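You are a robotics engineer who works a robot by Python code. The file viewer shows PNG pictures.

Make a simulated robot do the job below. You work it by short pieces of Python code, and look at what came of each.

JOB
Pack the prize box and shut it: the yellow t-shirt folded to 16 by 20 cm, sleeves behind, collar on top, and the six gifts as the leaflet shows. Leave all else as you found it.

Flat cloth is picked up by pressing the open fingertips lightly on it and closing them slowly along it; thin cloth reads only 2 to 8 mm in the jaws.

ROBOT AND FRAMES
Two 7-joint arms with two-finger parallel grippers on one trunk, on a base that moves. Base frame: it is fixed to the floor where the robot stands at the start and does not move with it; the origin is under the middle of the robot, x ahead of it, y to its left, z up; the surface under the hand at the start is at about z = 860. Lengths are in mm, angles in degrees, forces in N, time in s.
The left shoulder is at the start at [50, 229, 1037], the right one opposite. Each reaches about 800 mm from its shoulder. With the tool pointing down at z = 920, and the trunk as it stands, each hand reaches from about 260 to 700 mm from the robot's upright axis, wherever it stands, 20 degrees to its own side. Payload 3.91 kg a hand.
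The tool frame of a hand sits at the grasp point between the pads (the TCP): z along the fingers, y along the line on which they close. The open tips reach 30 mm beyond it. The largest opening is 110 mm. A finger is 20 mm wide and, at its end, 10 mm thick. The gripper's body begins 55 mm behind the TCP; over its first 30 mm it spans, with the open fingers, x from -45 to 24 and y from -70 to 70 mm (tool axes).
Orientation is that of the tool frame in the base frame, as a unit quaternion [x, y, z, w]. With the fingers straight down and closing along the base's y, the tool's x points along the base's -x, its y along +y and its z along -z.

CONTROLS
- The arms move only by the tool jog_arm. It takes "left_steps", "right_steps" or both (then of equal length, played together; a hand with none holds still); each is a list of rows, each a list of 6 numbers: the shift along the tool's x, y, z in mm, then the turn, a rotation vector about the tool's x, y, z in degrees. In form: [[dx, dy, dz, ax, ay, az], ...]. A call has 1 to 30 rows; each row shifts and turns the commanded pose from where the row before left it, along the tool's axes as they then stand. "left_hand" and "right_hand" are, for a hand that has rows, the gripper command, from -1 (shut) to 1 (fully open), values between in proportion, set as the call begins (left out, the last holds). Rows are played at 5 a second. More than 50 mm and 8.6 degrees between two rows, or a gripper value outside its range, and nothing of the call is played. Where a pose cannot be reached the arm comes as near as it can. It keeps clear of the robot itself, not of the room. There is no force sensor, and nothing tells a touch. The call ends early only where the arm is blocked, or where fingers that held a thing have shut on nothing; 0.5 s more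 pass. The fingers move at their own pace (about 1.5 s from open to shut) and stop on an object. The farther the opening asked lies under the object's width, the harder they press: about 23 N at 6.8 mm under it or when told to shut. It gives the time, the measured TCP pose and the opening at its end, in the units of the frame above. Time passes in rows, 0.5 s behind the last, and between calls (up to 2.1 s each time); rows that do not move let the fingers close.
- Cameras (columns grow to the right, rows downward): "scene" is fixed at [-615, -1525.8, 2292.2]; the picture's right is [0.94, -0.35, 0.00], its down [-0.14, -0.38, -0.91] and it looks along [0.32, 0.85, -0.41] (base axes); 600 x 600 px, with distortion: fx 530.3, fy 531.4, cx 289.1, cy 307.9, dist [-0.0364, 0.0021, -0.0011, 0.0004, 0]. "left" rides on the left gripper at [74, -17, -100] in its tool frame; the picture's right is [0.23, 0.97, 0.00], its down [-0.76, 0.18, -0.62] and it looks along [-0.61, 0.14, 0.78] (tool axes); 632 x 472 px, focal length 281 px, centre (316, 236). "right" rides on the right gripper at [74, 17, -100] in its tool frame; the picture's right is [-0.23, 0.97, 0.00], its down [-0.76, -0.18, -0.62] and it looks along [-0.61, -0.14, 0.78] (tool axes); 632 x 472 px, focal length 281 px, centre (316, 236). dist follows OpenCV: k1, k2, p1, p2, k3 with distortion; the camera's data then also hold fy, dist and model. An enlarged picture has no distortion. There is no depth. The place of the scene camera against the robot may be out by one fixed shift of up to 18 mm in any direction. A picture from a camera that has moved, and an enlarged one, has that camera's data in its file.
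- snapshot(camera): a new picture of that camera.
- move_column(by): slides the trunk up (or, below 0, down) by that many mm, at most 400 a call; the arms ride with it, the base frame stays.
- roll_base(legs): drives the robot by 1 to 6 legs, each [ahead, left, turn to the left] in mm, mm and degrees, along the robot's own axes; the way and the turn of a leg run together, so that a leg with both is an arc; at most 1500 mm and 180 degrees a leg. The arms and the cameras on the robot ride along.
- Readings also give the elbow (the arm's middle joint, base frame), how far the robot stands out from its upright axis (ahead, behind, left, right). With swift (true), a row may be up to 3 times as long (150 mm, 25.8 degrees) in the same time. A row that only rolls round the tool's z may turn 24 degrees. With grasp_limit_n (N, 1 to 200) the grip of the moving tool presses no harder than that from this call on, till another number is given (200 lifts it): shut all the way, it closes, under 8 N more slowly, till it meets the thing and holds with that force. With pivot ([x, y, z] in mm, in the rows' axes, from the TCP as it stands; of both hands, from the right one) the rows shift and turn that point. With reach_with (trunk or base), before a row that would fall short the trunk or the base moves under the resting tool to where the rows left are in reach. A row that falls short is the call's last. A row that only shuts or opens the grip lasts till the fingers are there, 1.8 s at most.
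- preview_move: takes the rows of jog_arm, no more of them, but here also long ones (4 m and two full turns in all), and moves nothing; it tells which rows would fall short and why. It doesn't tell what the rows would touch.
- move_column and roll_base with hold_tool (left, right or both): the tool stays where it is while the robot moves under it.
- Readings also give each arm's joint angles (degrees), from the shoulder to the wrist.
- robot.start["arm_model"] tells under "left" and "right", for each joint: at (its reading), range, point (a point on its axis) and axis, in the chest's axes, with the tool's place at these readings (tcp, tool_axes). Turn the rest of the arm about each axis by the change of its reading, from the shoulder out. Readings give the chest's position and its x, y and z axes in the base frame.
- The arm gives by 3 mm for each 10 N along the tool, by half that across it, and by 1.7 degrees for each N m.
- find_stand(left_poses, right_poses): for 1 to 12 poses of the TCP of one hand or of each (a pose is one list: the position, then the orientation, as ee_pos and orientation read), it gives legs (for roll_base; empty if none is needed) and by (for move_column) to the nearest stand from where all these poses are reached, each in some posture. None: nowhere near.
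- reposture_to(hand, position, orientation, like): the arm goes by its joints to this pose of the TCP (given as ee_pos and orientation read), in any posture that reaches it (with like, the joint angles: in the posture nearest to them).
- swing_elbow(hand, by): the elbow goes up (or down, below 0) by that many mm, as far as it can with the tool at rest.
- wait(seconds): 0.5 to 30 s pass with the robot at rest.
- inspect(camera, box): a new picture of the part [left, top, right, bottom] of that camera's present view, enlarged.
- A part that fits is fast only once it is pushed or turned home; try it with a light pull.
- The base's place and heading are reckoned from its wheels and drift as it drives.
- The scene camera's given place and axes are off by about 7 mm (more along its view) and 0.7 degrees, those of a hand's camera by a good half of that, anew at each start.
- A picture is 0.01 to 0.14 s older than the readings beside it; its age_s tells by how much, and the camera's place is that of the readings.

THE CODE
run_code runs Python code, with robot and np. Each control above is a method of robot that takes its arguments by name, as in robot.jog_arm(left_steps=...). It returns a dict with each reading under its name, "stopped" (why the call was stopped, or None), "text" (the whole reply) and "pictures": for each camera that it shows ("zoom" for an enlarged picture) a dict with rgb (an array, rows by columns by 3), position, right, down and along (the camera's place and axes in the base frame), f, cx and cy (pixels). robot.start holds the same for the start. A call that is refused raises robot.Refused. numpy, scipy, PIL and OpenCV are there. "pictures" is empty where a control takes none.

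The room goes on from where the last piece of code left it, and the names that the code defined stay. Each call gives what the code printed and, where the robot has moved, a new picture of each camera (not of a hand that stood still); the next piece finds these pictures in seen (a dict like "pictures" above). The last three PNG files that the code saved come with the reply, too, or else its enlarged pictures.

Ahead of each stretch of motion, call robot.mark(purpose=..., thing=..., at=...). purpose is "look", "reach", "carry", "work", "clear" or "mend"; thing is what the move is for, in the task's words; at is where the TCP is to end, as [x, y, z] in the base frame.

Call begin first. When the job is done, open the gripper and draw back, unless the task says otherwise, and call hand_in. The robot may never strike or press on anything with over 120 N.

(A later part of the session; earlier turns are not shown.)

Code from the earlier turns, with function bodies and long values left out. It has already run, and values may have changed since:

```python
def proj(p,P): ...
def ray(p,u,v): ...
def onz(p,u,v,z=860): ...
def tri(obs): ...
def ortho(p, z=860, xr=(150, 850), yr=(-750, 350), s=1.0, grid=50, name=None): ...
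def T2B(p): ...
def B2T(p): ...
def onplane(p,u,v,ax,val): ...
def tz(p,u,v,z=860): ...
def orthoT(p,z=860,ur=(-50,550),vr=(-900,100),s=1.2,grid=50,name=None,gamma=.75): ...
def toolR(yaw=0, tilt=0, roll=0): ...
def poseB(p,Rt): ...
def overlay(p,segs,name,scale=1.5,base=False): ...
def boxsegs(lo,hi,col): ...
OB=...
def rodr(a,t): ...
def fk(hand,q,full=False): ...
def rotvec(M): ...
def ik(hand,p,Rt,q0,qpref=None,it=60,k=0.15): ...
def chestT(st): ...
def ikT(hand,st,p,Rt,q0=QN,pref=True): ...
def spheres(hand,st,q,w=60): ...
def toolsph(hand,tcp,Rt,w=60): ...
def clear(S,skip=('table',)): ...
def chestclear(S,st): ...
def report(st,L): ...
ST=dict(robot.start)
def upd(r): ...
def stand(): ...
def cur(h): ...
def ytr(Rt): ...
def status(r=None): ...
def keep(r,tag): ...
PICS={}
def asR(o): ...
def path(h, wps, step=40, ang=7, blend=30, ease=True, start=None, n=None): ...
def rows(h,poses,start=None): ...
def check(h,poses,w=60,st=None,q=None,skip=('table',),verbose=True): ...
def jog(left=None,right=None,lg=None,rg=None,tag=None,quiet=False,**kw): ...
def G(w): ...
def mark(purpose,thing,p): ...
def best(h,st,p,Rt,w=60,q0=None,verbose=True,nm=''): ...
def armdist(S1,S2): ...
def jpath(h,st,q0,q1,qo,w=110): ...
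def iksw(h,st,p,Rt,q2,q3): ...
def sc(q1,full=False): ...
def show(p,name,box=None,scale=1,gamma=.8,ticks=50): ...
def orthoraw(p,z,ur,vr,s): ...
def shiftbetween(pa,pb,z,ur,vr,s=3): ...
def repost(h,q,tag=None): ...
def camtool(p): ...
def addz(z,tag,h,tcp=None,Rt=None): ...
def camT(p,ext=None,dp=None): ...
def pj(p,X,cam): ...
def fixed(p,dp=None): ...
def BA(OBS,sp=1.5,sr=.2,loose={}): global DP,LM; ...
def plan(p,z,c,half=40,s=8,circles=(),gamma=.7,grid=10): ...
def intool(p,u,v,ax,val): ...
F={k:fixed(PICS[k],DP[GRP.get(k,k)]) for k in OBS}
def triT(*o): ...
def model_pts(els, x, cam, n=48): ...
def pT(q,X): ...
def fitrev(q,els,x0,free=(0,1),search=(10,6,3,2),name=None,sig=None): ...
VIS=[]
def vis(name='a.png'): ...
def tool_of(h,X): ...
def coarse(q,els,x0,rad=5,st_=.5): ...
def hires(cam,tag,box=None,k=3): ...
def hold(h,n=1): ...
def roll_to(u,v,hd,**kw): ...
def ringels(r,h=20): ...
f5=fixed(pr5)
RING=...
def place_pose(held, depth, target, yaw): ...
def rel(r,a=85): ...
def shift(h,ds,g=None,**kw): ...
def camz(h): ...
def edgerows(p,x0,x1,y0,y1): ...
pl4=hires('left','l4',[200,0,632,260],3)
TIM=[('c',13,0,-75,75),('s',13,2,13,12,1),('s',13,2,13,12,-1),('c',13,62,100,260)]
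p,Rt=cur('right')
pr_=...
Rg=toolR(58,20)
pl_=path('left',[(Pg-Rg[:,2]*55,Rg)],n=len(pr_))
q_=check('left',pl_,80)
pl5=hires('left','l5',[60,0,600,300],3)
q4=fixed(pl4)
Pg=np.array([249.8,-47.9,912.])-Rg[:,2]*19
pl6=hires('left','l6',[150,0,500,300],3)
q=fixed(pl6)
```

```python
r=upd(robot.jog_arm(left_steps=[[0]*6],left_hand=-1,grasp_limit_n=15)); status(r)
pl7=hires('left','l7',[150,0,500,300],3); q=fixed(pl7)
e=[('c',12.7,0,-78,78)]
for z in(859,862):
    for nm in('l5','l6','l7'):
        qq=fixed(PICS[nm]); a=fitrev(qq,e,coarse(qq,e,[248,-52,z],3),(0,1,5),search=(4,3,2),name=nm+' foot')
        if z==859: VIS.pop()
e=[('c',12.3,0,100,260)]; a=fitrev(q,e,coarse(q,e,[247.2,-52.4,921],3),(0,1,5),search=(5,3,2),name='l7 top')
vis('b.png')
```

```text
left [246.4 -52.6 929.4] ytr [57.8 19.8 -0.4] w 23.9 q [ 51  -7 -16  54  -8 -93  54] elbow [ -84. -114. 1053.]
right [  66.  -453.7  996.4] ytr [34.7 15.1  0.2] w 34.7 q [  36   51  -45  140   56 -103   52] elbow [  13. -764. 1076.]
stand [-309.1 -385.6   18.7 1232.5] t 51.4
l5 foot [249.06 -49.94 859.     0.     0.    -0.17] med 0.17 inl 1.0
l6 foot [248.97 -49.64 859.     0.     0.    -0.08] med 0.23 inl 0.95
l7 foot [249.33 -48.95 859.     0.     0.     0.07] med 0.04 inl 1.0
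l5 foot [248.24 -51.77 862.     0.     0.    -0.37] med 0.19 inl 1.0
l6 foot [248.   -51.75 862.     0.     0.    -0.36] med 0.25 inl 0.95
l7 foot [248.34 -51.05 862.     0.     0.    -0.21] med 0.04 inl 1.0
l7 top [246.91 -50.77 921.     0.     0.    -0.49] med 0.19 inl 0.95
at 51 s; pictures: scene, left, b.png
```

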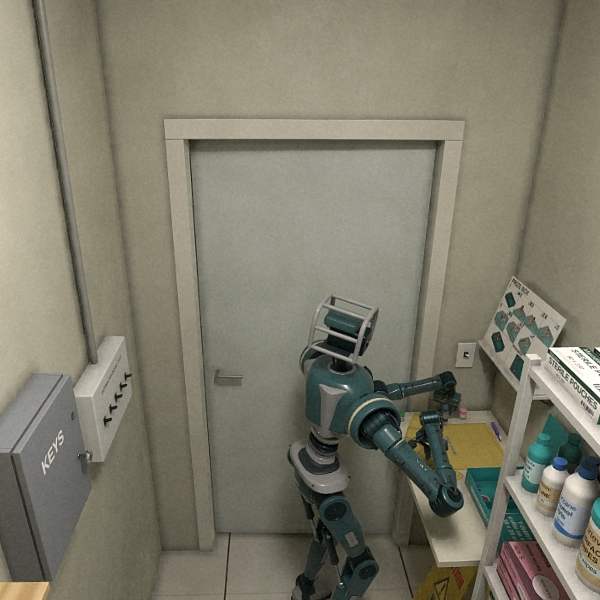

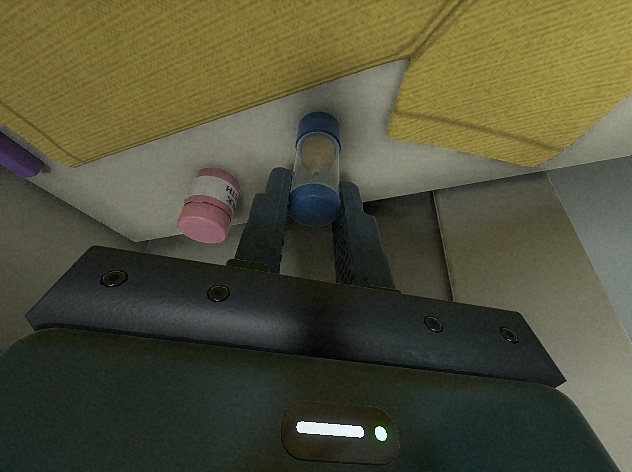

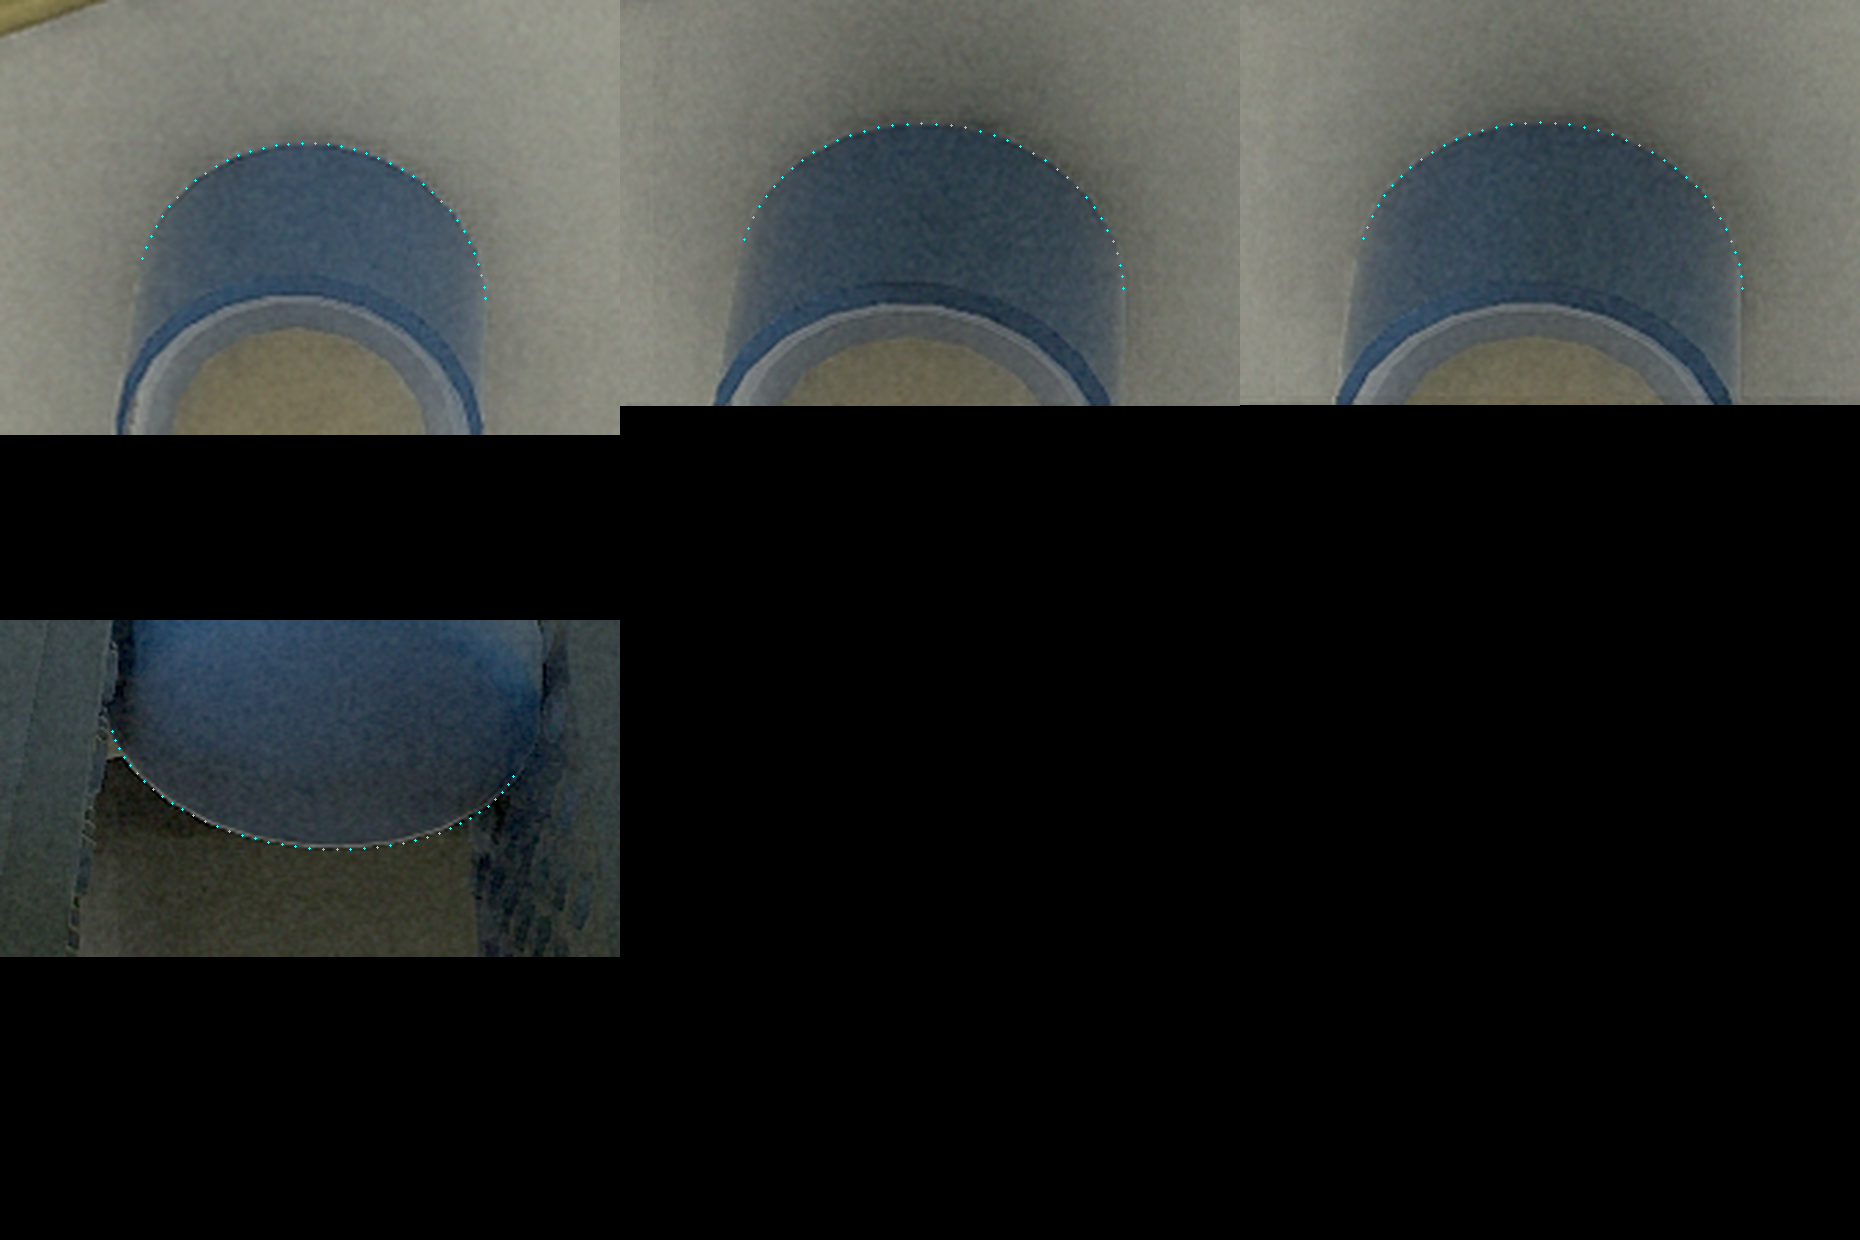

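```python
foot=pl7['Rt'].T@(np.array([248.45,-50.8,861.6])-pl7['tcp']); HELD=dict(c=foot,ax=pl7['Rt'].T@np.array([0,0,1.]))
p,Rt=cur('left'); sB=(-230,-530,0,1232.5)
ps_=path('left',[(p+[0,-3,35],None),(p+[-15,-45,85],(45,20)),((165,-205,1022),(10,20))],step=42,blend=20); q_=check('left',ps_,25)
s0=np.array(stand())
for t in np.linspace(0,1,6):
    s=s0*(1-t)+np.array(sB)*t; print(clear(spheres('left',s,q_,25)),clear(spheres('right',s,ST['right_joint angles'],35)),armdist(spheres('left',s,q_,25),spheres('right',s,ST['right_joint angles'],35)),spheres('left',s,q_)[-6:,:3].mean(0).round())
```

```text
left rows 9 clear (18, 'frame', 15, 0) ikerr 1.2 chest 52 margin 0 q_end [  40.   -9.  -29.   95.    5. -115.   24.]
(130, 'frame', 15) (73, 'shelf', 4) 114 [ 162. -206. 1032.]
(183, 'ledge', 13) (70, 'shelf', 4) 114 [ 189. -266. 1032.]
(164, 'ledge', 13) (81, 'shelf', 4) 114 [ 213. -326. 1032.]
(145, 'ledge', 11) (81, 'shelf', 6) 114 [ 236. -387. 1032.]
(122, 'brR', 15) (71, 'shelf', 13) 114 [ 256. -449. 1032.]
(101, 'brR', 15) (23, 'shelf', 13) 114 [ 274. -511. 1032.]
at 51 s; pictures: none, as the robot has not moved
```

```python
ps_=path('left',[(p+[0,-3,35],None),(p+[-15,-45,85],(45,21)),((175,-200,1018),(10,23))],step=42,blend=20); q_=check('left',ps_,25)
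mark('carry','sand timer',(350,-554,935))
r=jog(left=ps_,quiet=True)
if not r['stopped']:
    r=roll_to(-232,-520,0)
pl8=hires('left','l8',[60,0,600,300],3); show(pl8,'a.png',ticks=100)
```

```text
left rows 9 clear (18, 'frame', 15, 0) ikerr 0.0 chest 52 margin 4 q_end [  39.   -8.  -29.   95.    4. -111.   24.]
left [ 263.5 -505.7 1017.7] ytr [-8.2 22.9  0.1] w 23.9 q [  40   -8  -30   94    5 -111   25] elbow [   3. -349. 1009.]
right [  79.3 -712.   996.1] ytr [16.4 15.1  0.2] w 34.7 q [  36   51  -45  141   56 -103   52] elbow [ -69. -990. 1076.]
stand [-254.6 -528.8    0.3 1232.5] t 55.7
at 56 s; pictures: scene, right, left, a.png
```

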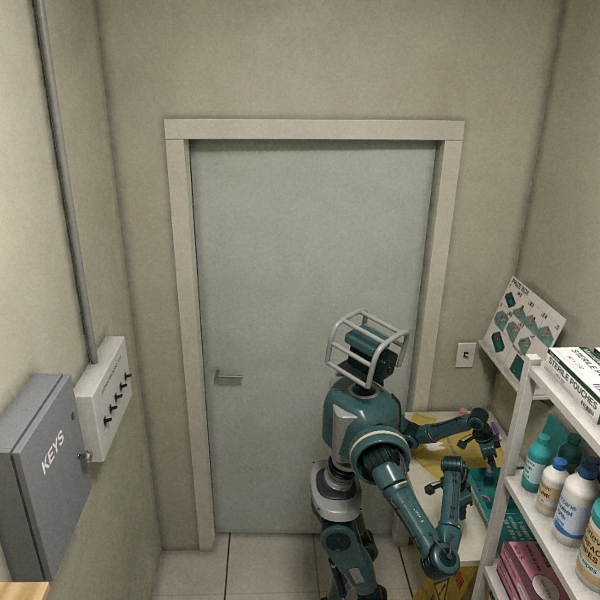

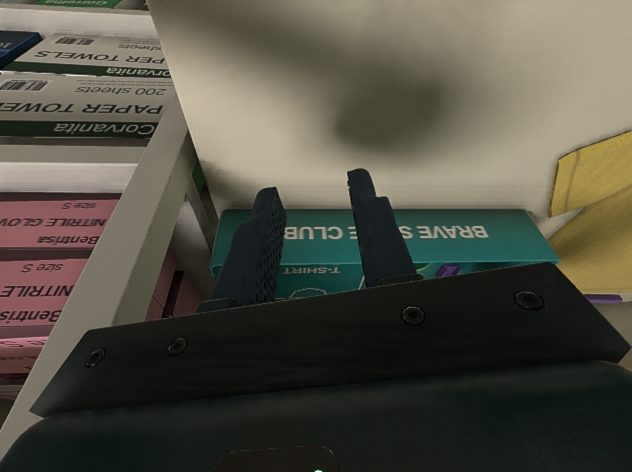

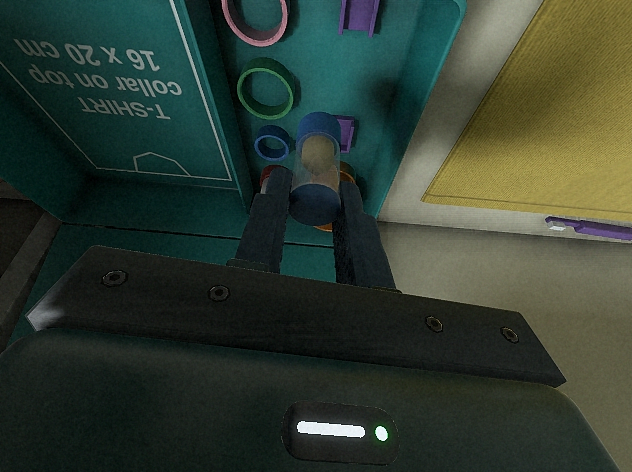

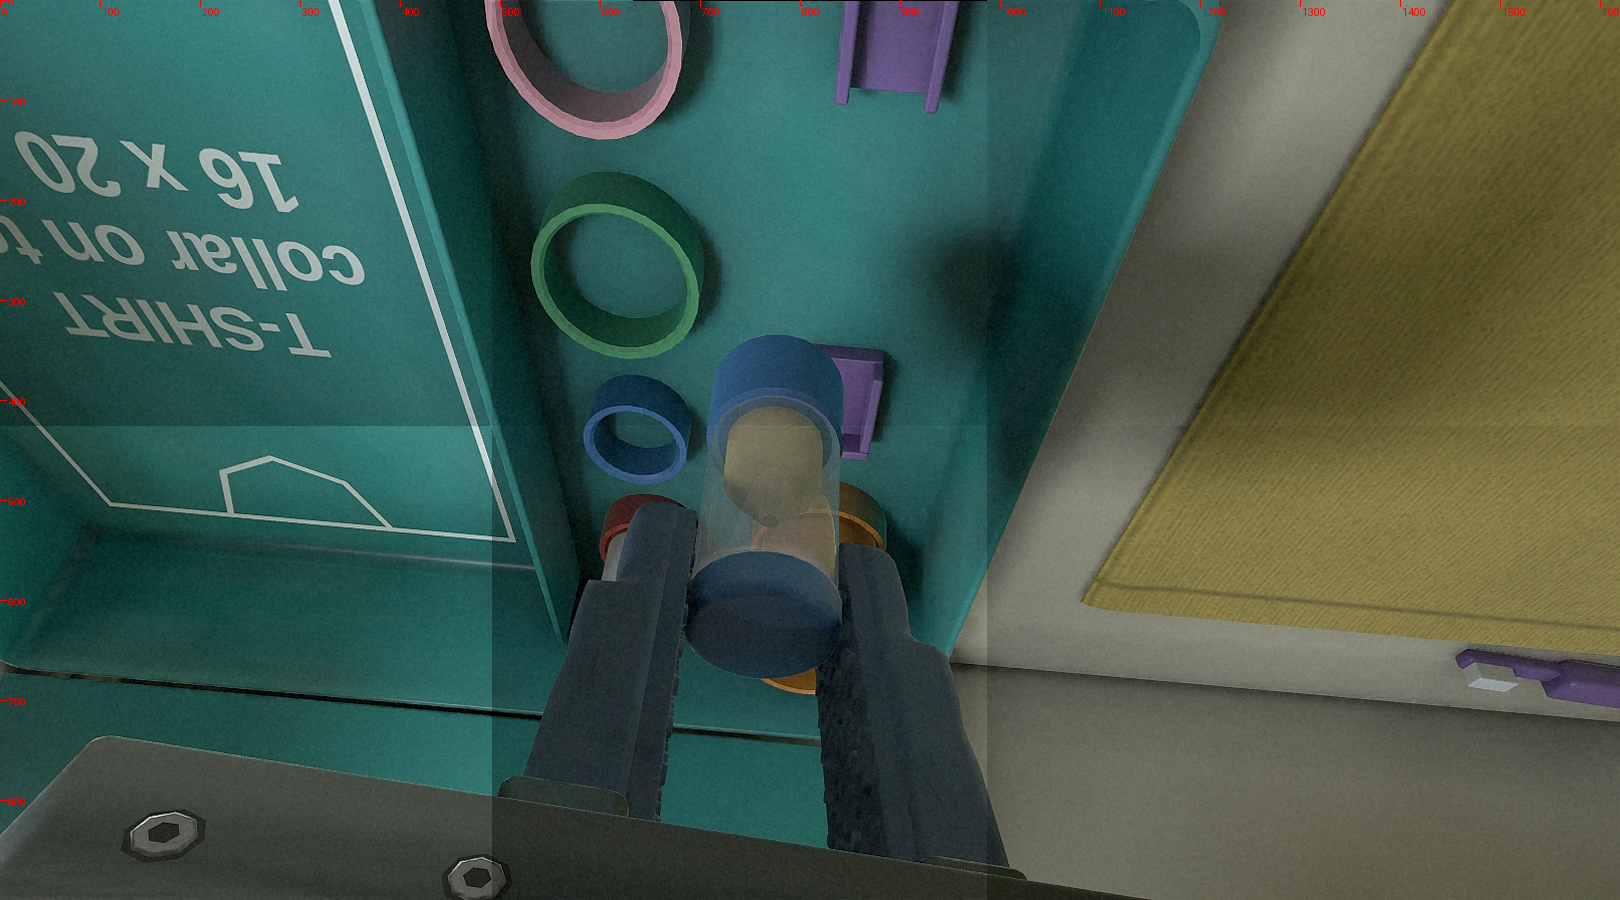

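```python
q=fixed(pl8); print(tz(q,635,445,880),tz(q,615,281,880))
for z in(878,881):
    o={}
    for k,uv in(('blue',(635,445)),('green',(615,281))):
        e=ringels(RING[k][2])[:2]; o[k]=fitrev(q,e,coarse(q,e,tz(q,*uv,z),3),(0,1,5),search=(4,3,2),name=k)
    e=[('c',20.5,0,105,255)]; o['pink']=fitrev(q,e,coarse(q,e,[*(o['green'][:2]+(o['green'][:2]-o['blue'][:2])*1.025),z],3),(0,1),search=(4,3,2),name='pink')
    print(z,np.linalg.norm(o['blue'][:2]-o['green'][:2]),np.linalg.norm(o['pink'][:2]-o['green'][:2]),'outline',tz(q,111,503,z-13.2),tz(q,513,540,z-13.2))
    if z==878: VIS.clear()
print('right view outline',tz(F['r1'],156,827,885-13.2),tz(F['r1'],390,844,885-13.2), 'r5 outline',tz(f5,391,526,882-13.2))
e=[('c',12.5,0,-78,78)]; a=fitrev(q,e,pl8['tcp']+pl8['Rt']@foot,(0,1),search=(5,3,2),name='foot'); print(pl8['Rt'].T@(a[:3]-pl8['tcp']),foot)
vis()
```

```text
[ 357.1 -553.5  880. ] [ 299.3 -554.7  880. ]
blue [ 359.55 -554.09  878.      0.      0.      0.37] med 0.24 inl 1.0
green [ 302.59 -555.32  878.      0.      0.      0.44] med 0.31 inl 0.85
pink [ 244.77 -556.49  878.      0.      0.      0.  ] med 0.05 inl 1.0
878 56.97914173778292 57.83368658692784 outline [ 437.5 -778.3  864.8] [ 432.5 -611.5  864.8]
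blue [ 356.52 -553.37  881.      0.      0.      0.13] med 0.27 inl 1.0
green [ 300.4  -554.6   881.      0.      0.      0.11] med 0.29 inl 0.83
pink [ 243.12 -555.62  881.      0.      0.      0.  ] med 0.35 inl 0.85
881 56.131129122363745 57.29124704955984 outline [ 433.6 -774.6  867.8] [ 428.7 -610.1  867.8]
right view outline [ 425.  -773.3  871.8] [ 423.2 -611.7  871.8] r5 outline [ 425.1 -609.2  868.8]
foot [ 268.57 -507.96  950.15    0.      0.      0.  ] med 0.23 inl 1.0
[21.24 -0.83 64.11] [20.94 -0.86 64.24]
at 56 s; pictures: a.png
```

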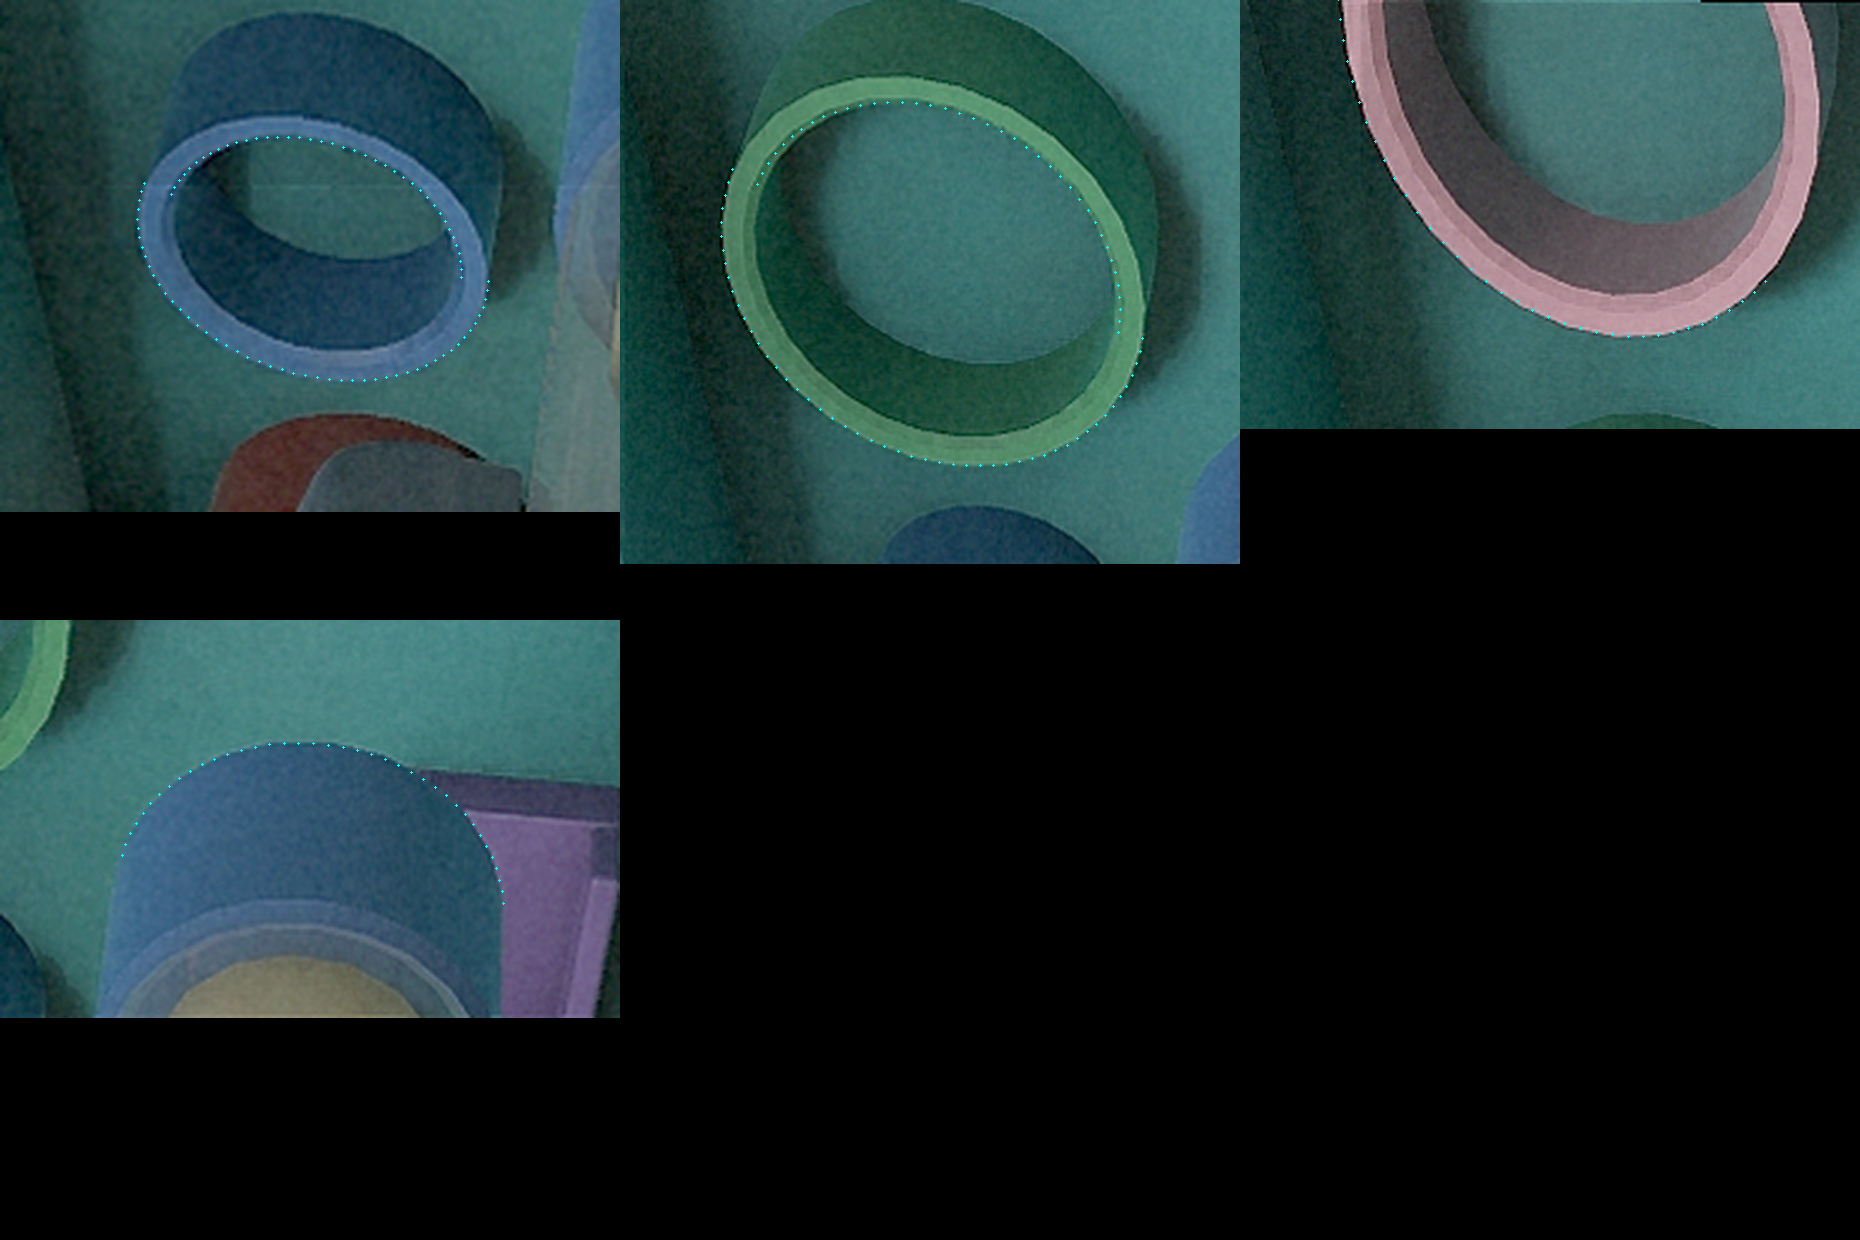

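```python
P,Rt=place_pose(HELD,0,[354.5,-552.9,891],-8); print(P,ytr(Rt))
ps_=path('left',[(P+[-15,5,45],Rt),(P+[0,0,20],Rt),(P,Rt)],step=32,blend=15); check('left',ps_,25)
print([(p_+R_@foot).round().tolist() for p_,R_ in ps_])
mark('carry','sand timer',P-[0,0,22])
jog(left=ps_); CMD=P.copy()
pl9=hires('left','l9',[100,0,560,300],3); show(pl9,'a.png',ticks=100); q=fixed(pl9)
def atring(p,k,c,rf,z=883,arc=85,rad=3):
    q=fixed(p); xs=p['tcp']+p['Rt']@foot
    a=fitrev(q,[('c',rf,0,-75,75)],xs,(0,1,5),search=(5,3,2),name='foot')
    for zz in(z-2,z+2,z):
        e=rel(RING[k][2],arc); c_=fitrev(q,e,coarse(q,e,[*c,zz],rad),(0,1,5),search=(4,3,2),name=k)
        if zz!=z: VIS.pop()
    return a,c_
atring(pl9,'blue',(354.5,-552.9),12.5); vis('b.png')
```

```text
[ 352.62 -551.23  958.53] [-8.   19.83 -0.46]
left rows 6 clear (64, 'brR', 15, 3) ikerr 0.0 chest 59 margin 6 q_end [ 52. -15. -28.  55.   6. -89.  24.]
[[282.0, -515.0, 948.0], [305.0, -528.0, 943.0], [327.0, -541.0, 939.0], [345.0, -550.0, 926.0], [354.0, -553.0, 902.0], [354.0, -553.0, 891.0]]
left [ 352.9 -551.8  958.7] ytr [-8.2 20.  -0.4] w 23.9 q [ 53 -13 -31  56  10 -89  25] elbow [  44. -381. 1068.]
right [  79.5 -713.   995.9] ytr [16.4 15.1  0.2] w 34.7 q [  36   51  -46  141   55 -103   52] elbow [ -70. -991. 1076.]
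stand [-254.5 -529.9    0.3 1233.3] t 57.3
foot [ 354.98 -553.9   890.94    0.      0.      0.11] med 0.24 inl 1.0
blue [ 354.75 -554.91  881.      0.      0.     -0.25] med 0.32 inl 0.88
blue [ 351.87 -554.84  885.      0.      0.     -0.67] med 0.33 inl 0.88
blue [ 353.31 -554.88  883.      0.      0.     -0.46] med 0.36 inl 0.88
at 57 s; pictures: scene, left, a.png, b.png
```

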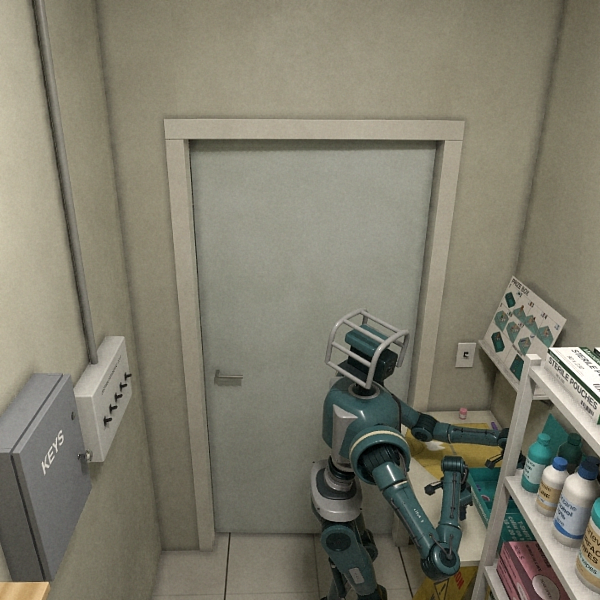

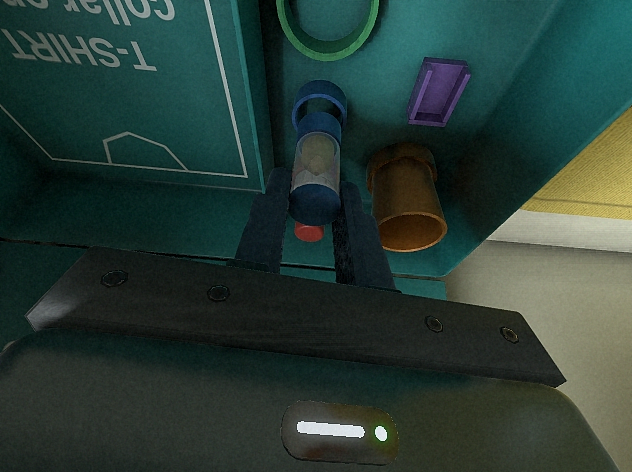

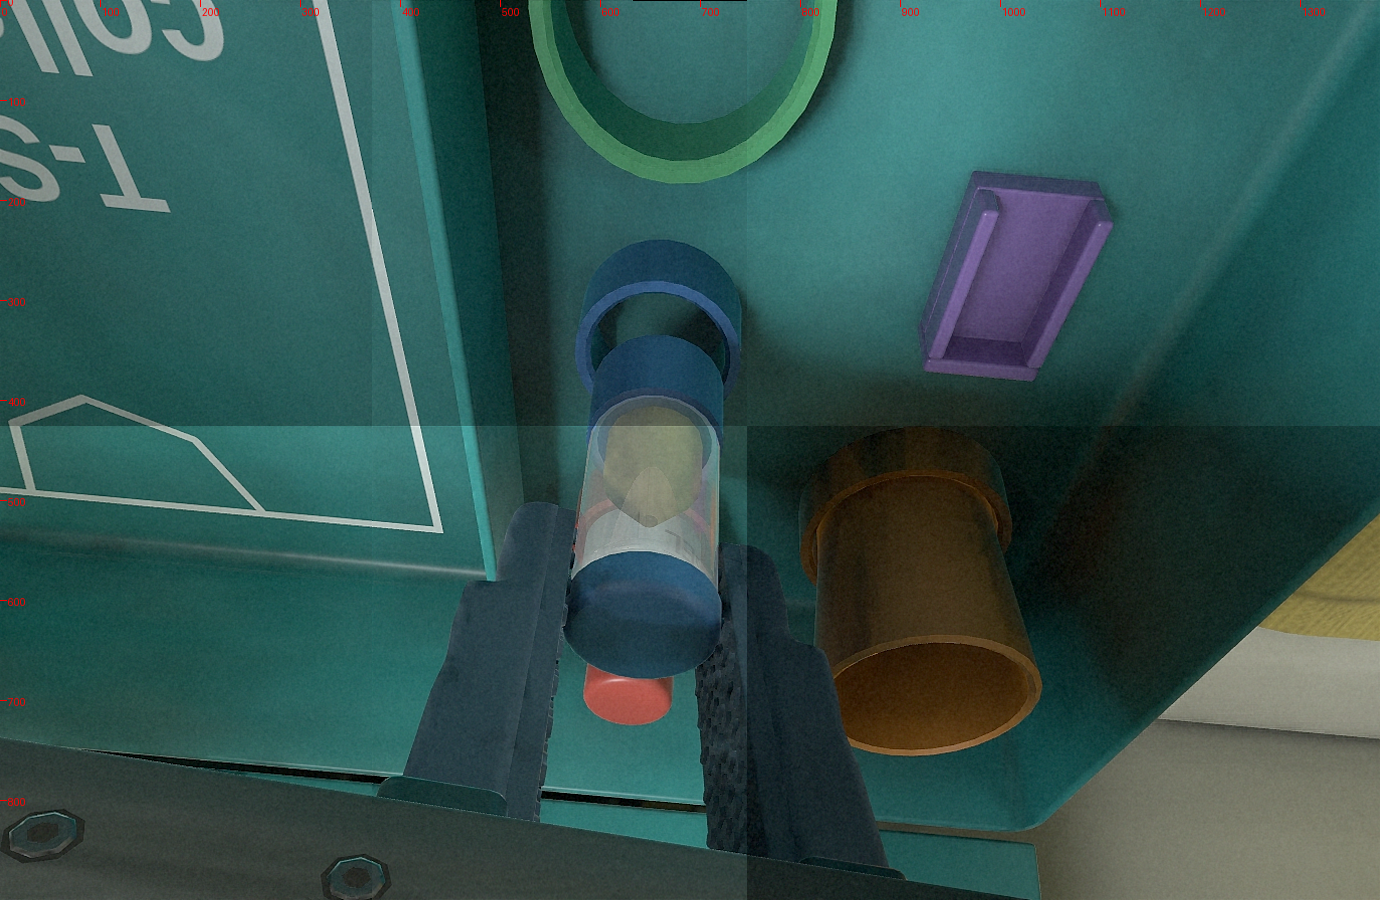

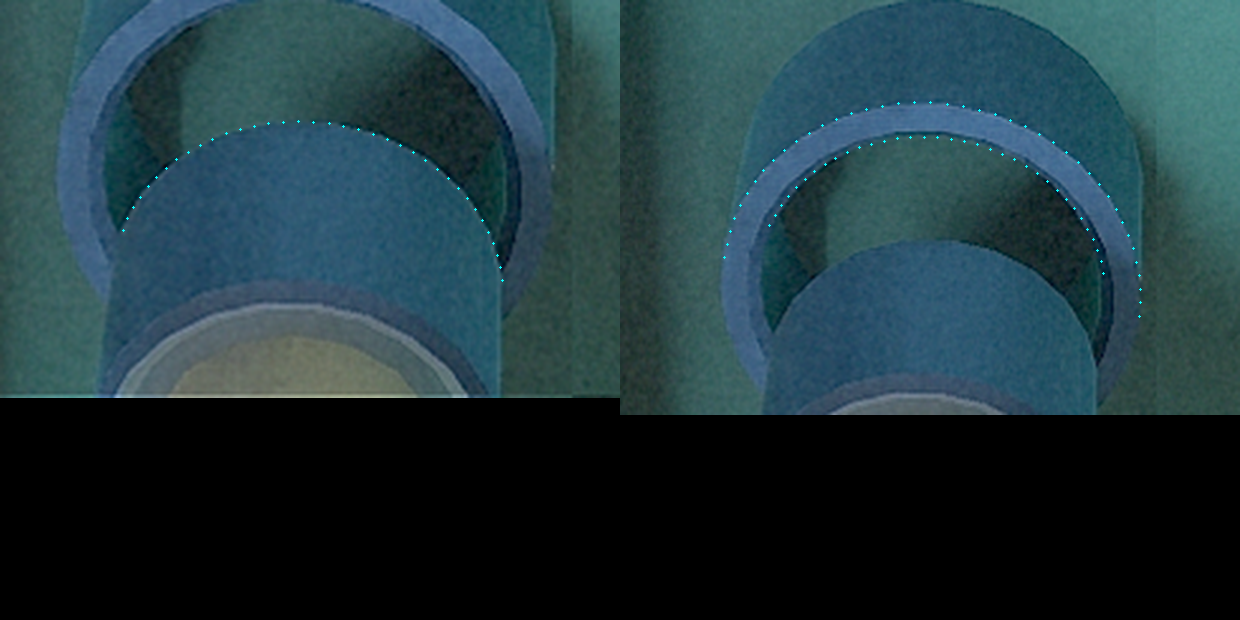

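```python
z0=cur('left')[0].copy()
mark('work','sand timer',z0-[0,0,24])
shift('left',[(0,-1,-6),(0,0,-5),(0,0,-5),(0,0,-5),(0,0,-3.5),(0,0,-2.5),(0,0,-1.5)],quiet=True)
z1=cur('left')[0].copy(); print('moved',z1-z0,'of 28.5')
pl10=hires('left','l10',[100,0,560,300],3); show(pl10,'a.png',ticks=100)
```

```text
moved [  0.07  -1.14 -24.8 ] of 28.5
at 59 s; pictures: scene, left, a.png
```

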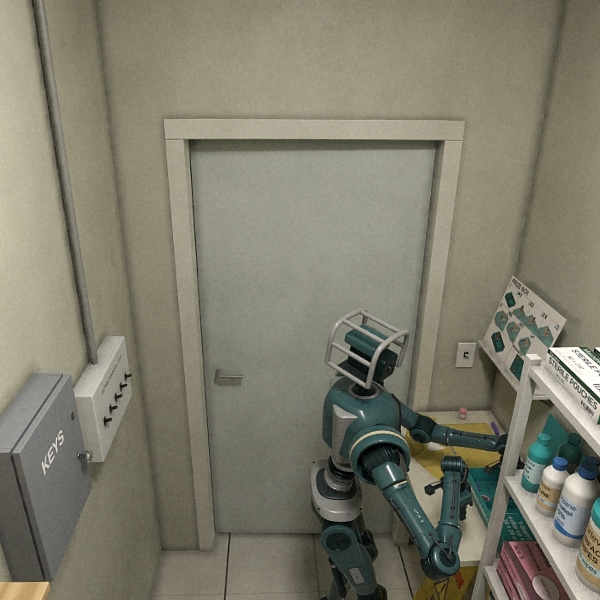

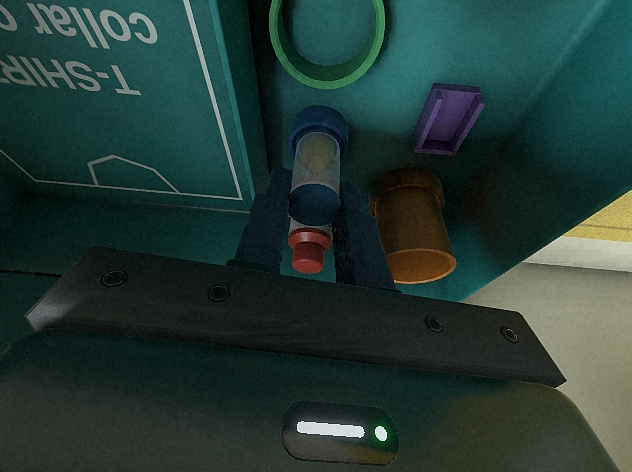

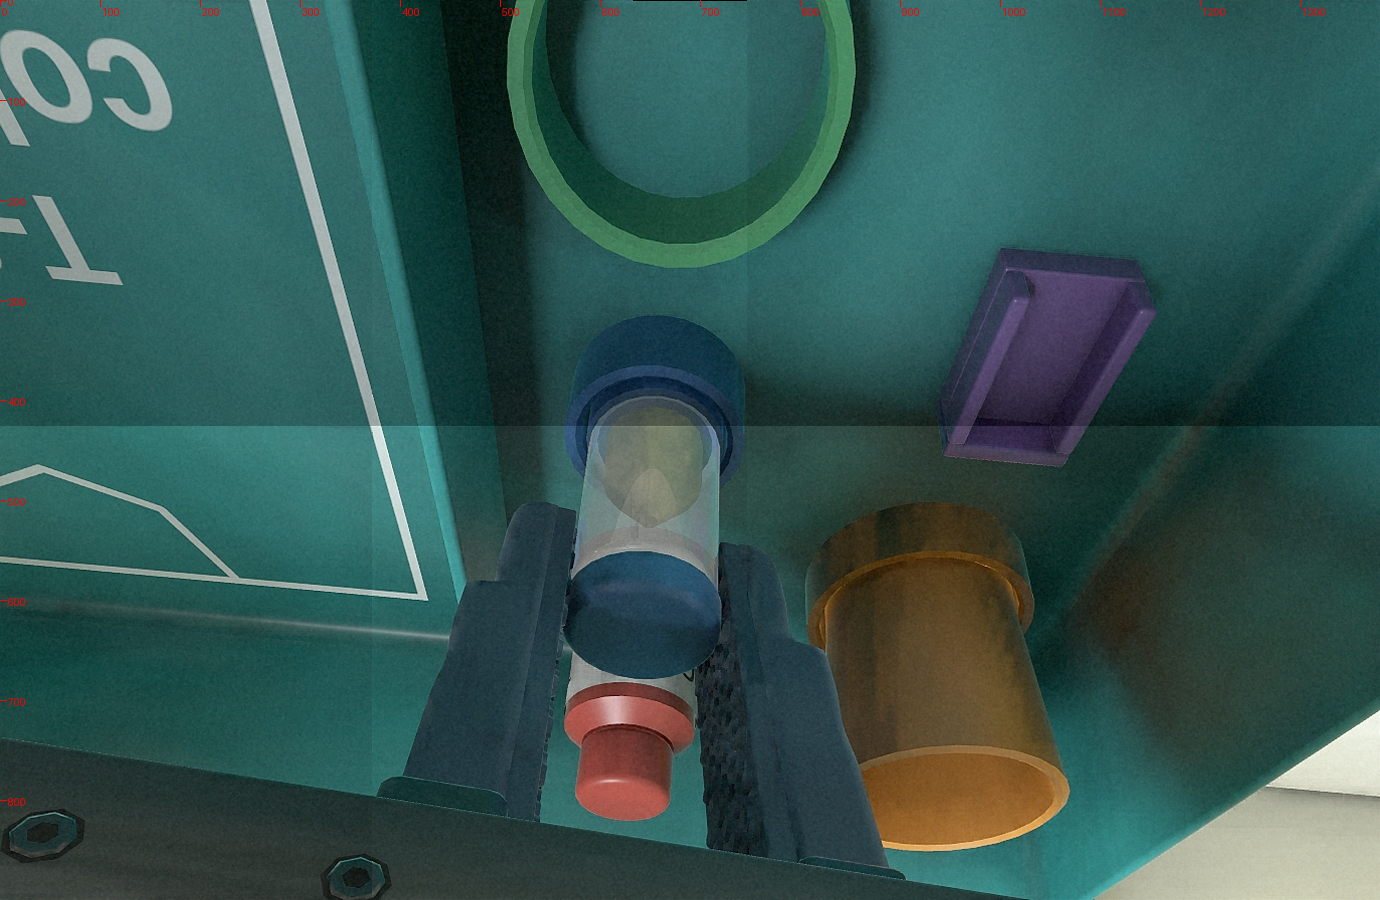

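```python
mark('clear','sand timer',z1+[-30,0,60])
shift('left',[(0,0,3.2)],quiet=True)
shift('left',[(0,0,0)],g=G(34),quiet=True)
q3=fixed(PICS['l3']); e=[('c',18.3,0,-70,70)]; a=fitrev(q3,e,coarse(q3,e,[55,-45,861.5],8),(0,1,5),search=(5,3,2),name='floss foot')
b=fitrev(q3,[('c',18.3,0,100,260)],[a[0],a[1],900],(2,),search=(20,10,4,2),name='floss top'); vis()
p,Rt=cur('left')
for yaw in(45,60):
    Rg=toolR(yaw,20); Pg=np.array([a[0],a[1],b[2]-12])-Rg[:,2]*19
    ps_=path('left',[(p-Rt[:,2]*25+[0,0,8],None),(p+[-45,25,62],None),((150,-240,990),(30,22)),(Pg-Rg[:,2]*55,Rg)],step=47,blend=25); q_=check('left',ps_,55); print(spheres('left',stand(),q_)[4])
    q_=check('left',path('left',[(Pg,Rg)],start=ps_[-1]),55,q=q_); print(spheres('left',stand(),q_)[4])
```

```text
floss foot [ 49.32 -37.13 861.5    0.     0.    -1.99] med 0.38 inl 0.89
floss top [ 49.32 -37.13 901.58   0.     0.     0.  ] med 0.43 inl 0.76
left rows 15 clear (48, 'door', 4, 12) ikerr 11.3 chest 69 margin 0 q_end [-34.  49.  36. 130.  44. -95.  53.]
[-302.82  -60.06 1062.23   65.  ]
left rows 3 clear (49, 'door', 15, 2) ikerr 0.0 chest 241 margin 16 q_end [-32.  48.  27. 122.  39. -86.  52.]
[-299.47  -64.3  1054.61   65.  ]
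left rows 15 clear (56, 'door', 4, 12) ikerr 10.9 chest 69 margin 0 q_end [ -26.   49.   29.  130.   39. -103.   69.]
[-278.06  -61.31 1048.77   65.  ]
left rows 3 clear (64, 'door', 15, 2) ikerr 0.0 chest 236 margin 15 q_end [-26.  47.  23. 122.  34. -93.  67.]
[-282.31  -68.68 1041.21   65.  ]
at 60 s; pictures: scene, left, a.png
```

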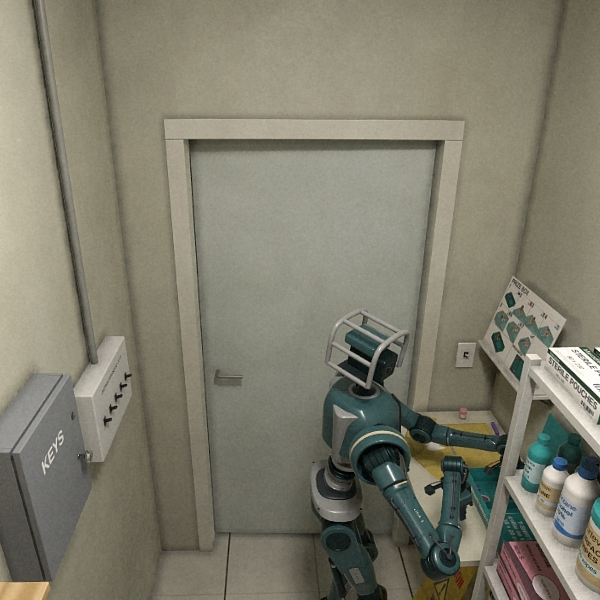

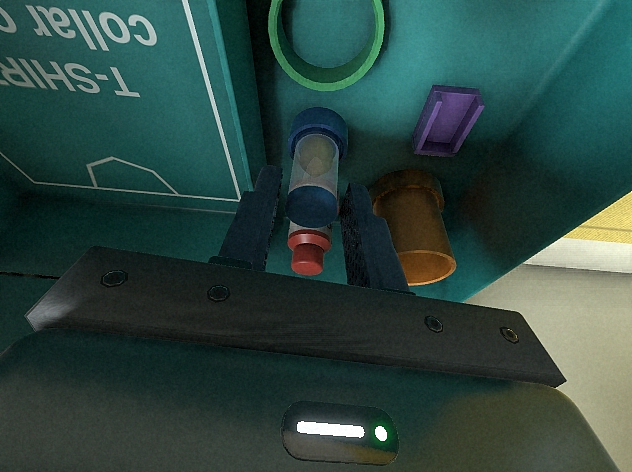

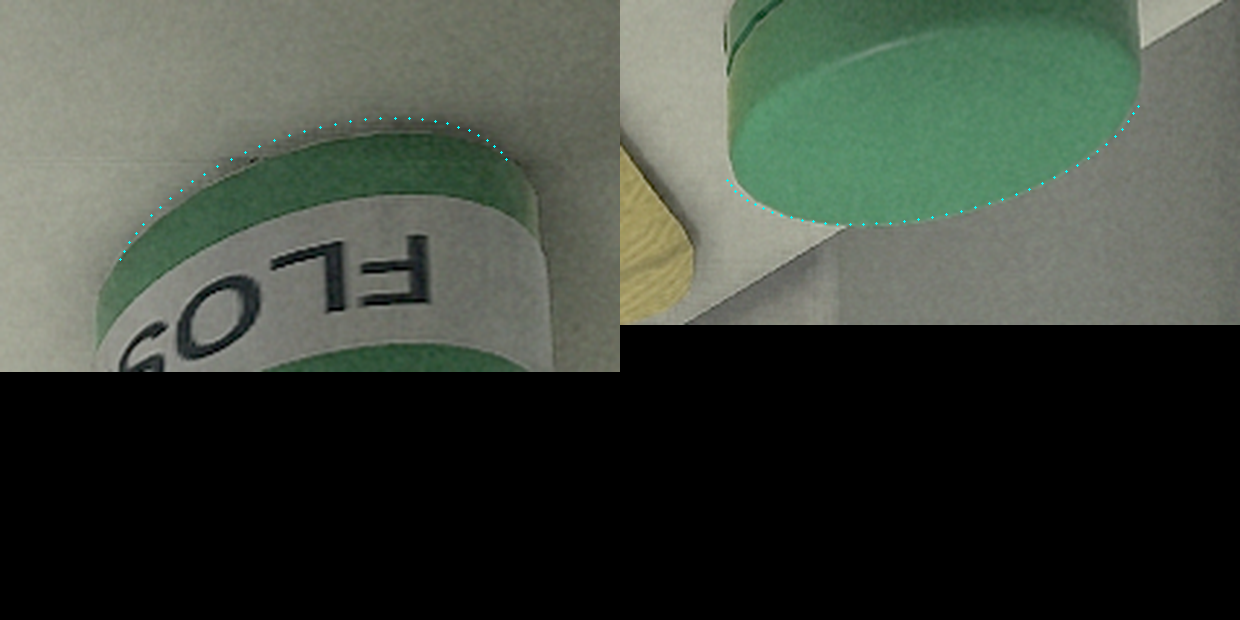

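```python
def trace(h,poses,w=50,q=None,st=None):
    st=st or stand(); q=np.array(ST[h+'_joint angles']) if q is None else q
    for p_,R_ in poses:
        q,e=ikT(h,st,p_,R_,q,False); S=spheres(h,st,q,w); print(p_.round(),ytr(R_).round(),q.round(),S[4,:3].round(),clear(S),round(e))
    return q
Rg=toolR(55,22); Pg=np.array([52,-35,891])-Rg[:,2]*19
ps_=path('left',[(p-Rt[:,2]*25+[0,0,8],None),(p+[-35,35,55],(-5,27)),((220,-260,975),(20,33)),((120,-110,965),(45,30)),(Pg-Rg[:,2]*55,Rg)],step=47,blend=25); q_=trace('left',ps_)
q_=trace('left',path('left',[(Pg,Rg)],start=ps_[-1]),q=q_)
```

```text
[ 344. -549.  957.] [-8. 21. -0.] [ 51. -12. -32.  60.   9. -90.  26.] [  38. -376. 1056.] (78, 'lid1', 19) 0
[ 324. -525.  982.] [-6. 25. -0.] [ 45.  -8. -32.  76.   7. -96.  29.] [  23. -353. 1030.] (86, 'brR', 15) 0
[ 306. -486.  986.] [-2. 28.  0.] [ 40.  -3. -32.  88.   5. -99.  30.] [   7. -326. 1008.] (103, 'brR', 15) 0
[ 289. -443.  984.] [ 2. 29.  0.] [  36.    2.  -30.   96.    4. -102.   32.] [ -10. -299.  992.] (121, 'brR', 14) 0
[ 273. -400.  982.] [ 6. 30.  0.] [  32.    7.  -27.  103.    4. -104.   33.] [ -29. -273.  980.] (134, 'brR', 13) 0
[ 257. -358.  980.] [11. 31.  0.] [  27.   11.  -24.  109.    4. -104.   34.] [ -49. -249.  970.] (146, 'brR', 13) 0
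[ 241. -315.  978.] [15. 32.  0.] [  23.   15.  -19.  114.    5. -104.   35.] [ -71. -225.  964.] (160, 'brR', 13) 0
[ 224. -272.  976.] [19. 33.  0.] [  19.   19.  -14.  118.    6. -104.   35.] [ -94. -203.  960.] (180, 'brR', 13) 0
[ 202. -233.  973.] [25. 32. -0.] [  14.   22.   -9.  122.    6. -105.   37.] [-119. -186.  958.] (174, 'frame', 15) 0
[ 177. -195.  971.] [31. 32. -0.] [   9.   24.   -2.  125.    7. -106.   39.] [-143. -173.  957.] (142, 'frame', 15) 0
[ 151. -157.  968.] [37. 31. -0.] [   4.   26.    4.  127.    8. -107.   40.] [-167. -163.  958.] (114, 'frame', 15) 0
[ 125. -120.  966.] [43. 30. -0.] [  -1.   27.   12.  128.   10. -107.   41.] [-190. -155.  959.] (93, 'frame', 15) 0
[ 90. -92. 963.] [49. 27. -0.] [  -6.   27.   20.  130.   13. -109.   41.] [-214. -153.  960.] (81, 'frame', 19) 0
[ 52. -67. 961.] [53. 23. -0.] [ -10.   27.   29.  131.   18. -111.   40.] [-239. -154.  962.] (86, 'door', 15) 0
[ 36. -58. 960.] [55. 22.  0.] [ -12.   26.   33.  131.   19. -112.   40.] [-247. -155.  962.] (77, 'door', 15) 0
[ 40. -53. 944.] [55. 22.  0.] [ -13.   25.   32.  129.   19. -109.   39.] [-252. -158.  961.] (72, 'door', 15) 0
[ 46. -44. 919.] [55. 22.  0.] [ -14.   24.   31.  124.   17. -103.   38.] [-257. -163.  959.] (63, 'door', 15) 0
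[ 48. -41. 909.] [55. 22.  0.] [ -14.   24.   31.  123.   17. -101.   38.] [-258. -165.  959.] (60, 'door', 15) 0
at 60 s; pictures: none, as the robot has not moved
```

```python
mark('reach','floss',Pg)
jog(left=ps_[:2],quiet=True) if False else None
r=jog(left=ps_[:2]+[],quiet=True) if False else None
# the fingers open further only once they are above the gifts: two calls
r=jog(left=ps_[:3],quiet=True)
if not r['stopped']:
    rest=rows('left',ps_[3:],start=ps_[2]); r=upd(robot.jog_arm(left_steps=rest,left_hand=G(58),grasp_limit_n=200)); status(r)
pl11=hires('left','l11',[100,0,560,300],3); show(pl11,'a.png',ticks=100); q=fixed(pl11)
```

```text
left [ 34.5 -59.5 958.6] ytr [55.1 21.8  0.1] w 58.0 q [ -11   24   33  131   18 -113   38] elbow [-244. -163.  957.]
right [  79.4 -713.1  995.9] ytr [16.4 15.1  0.2] w 34.7 q [  36   51  -45  141   56 -103   52] elbow [ -69. -990. 1076.]
stand [-254.9 -529.9    0.3 1232.4] t 64.0
at 64 s; pictures: scene, left, a.png
```

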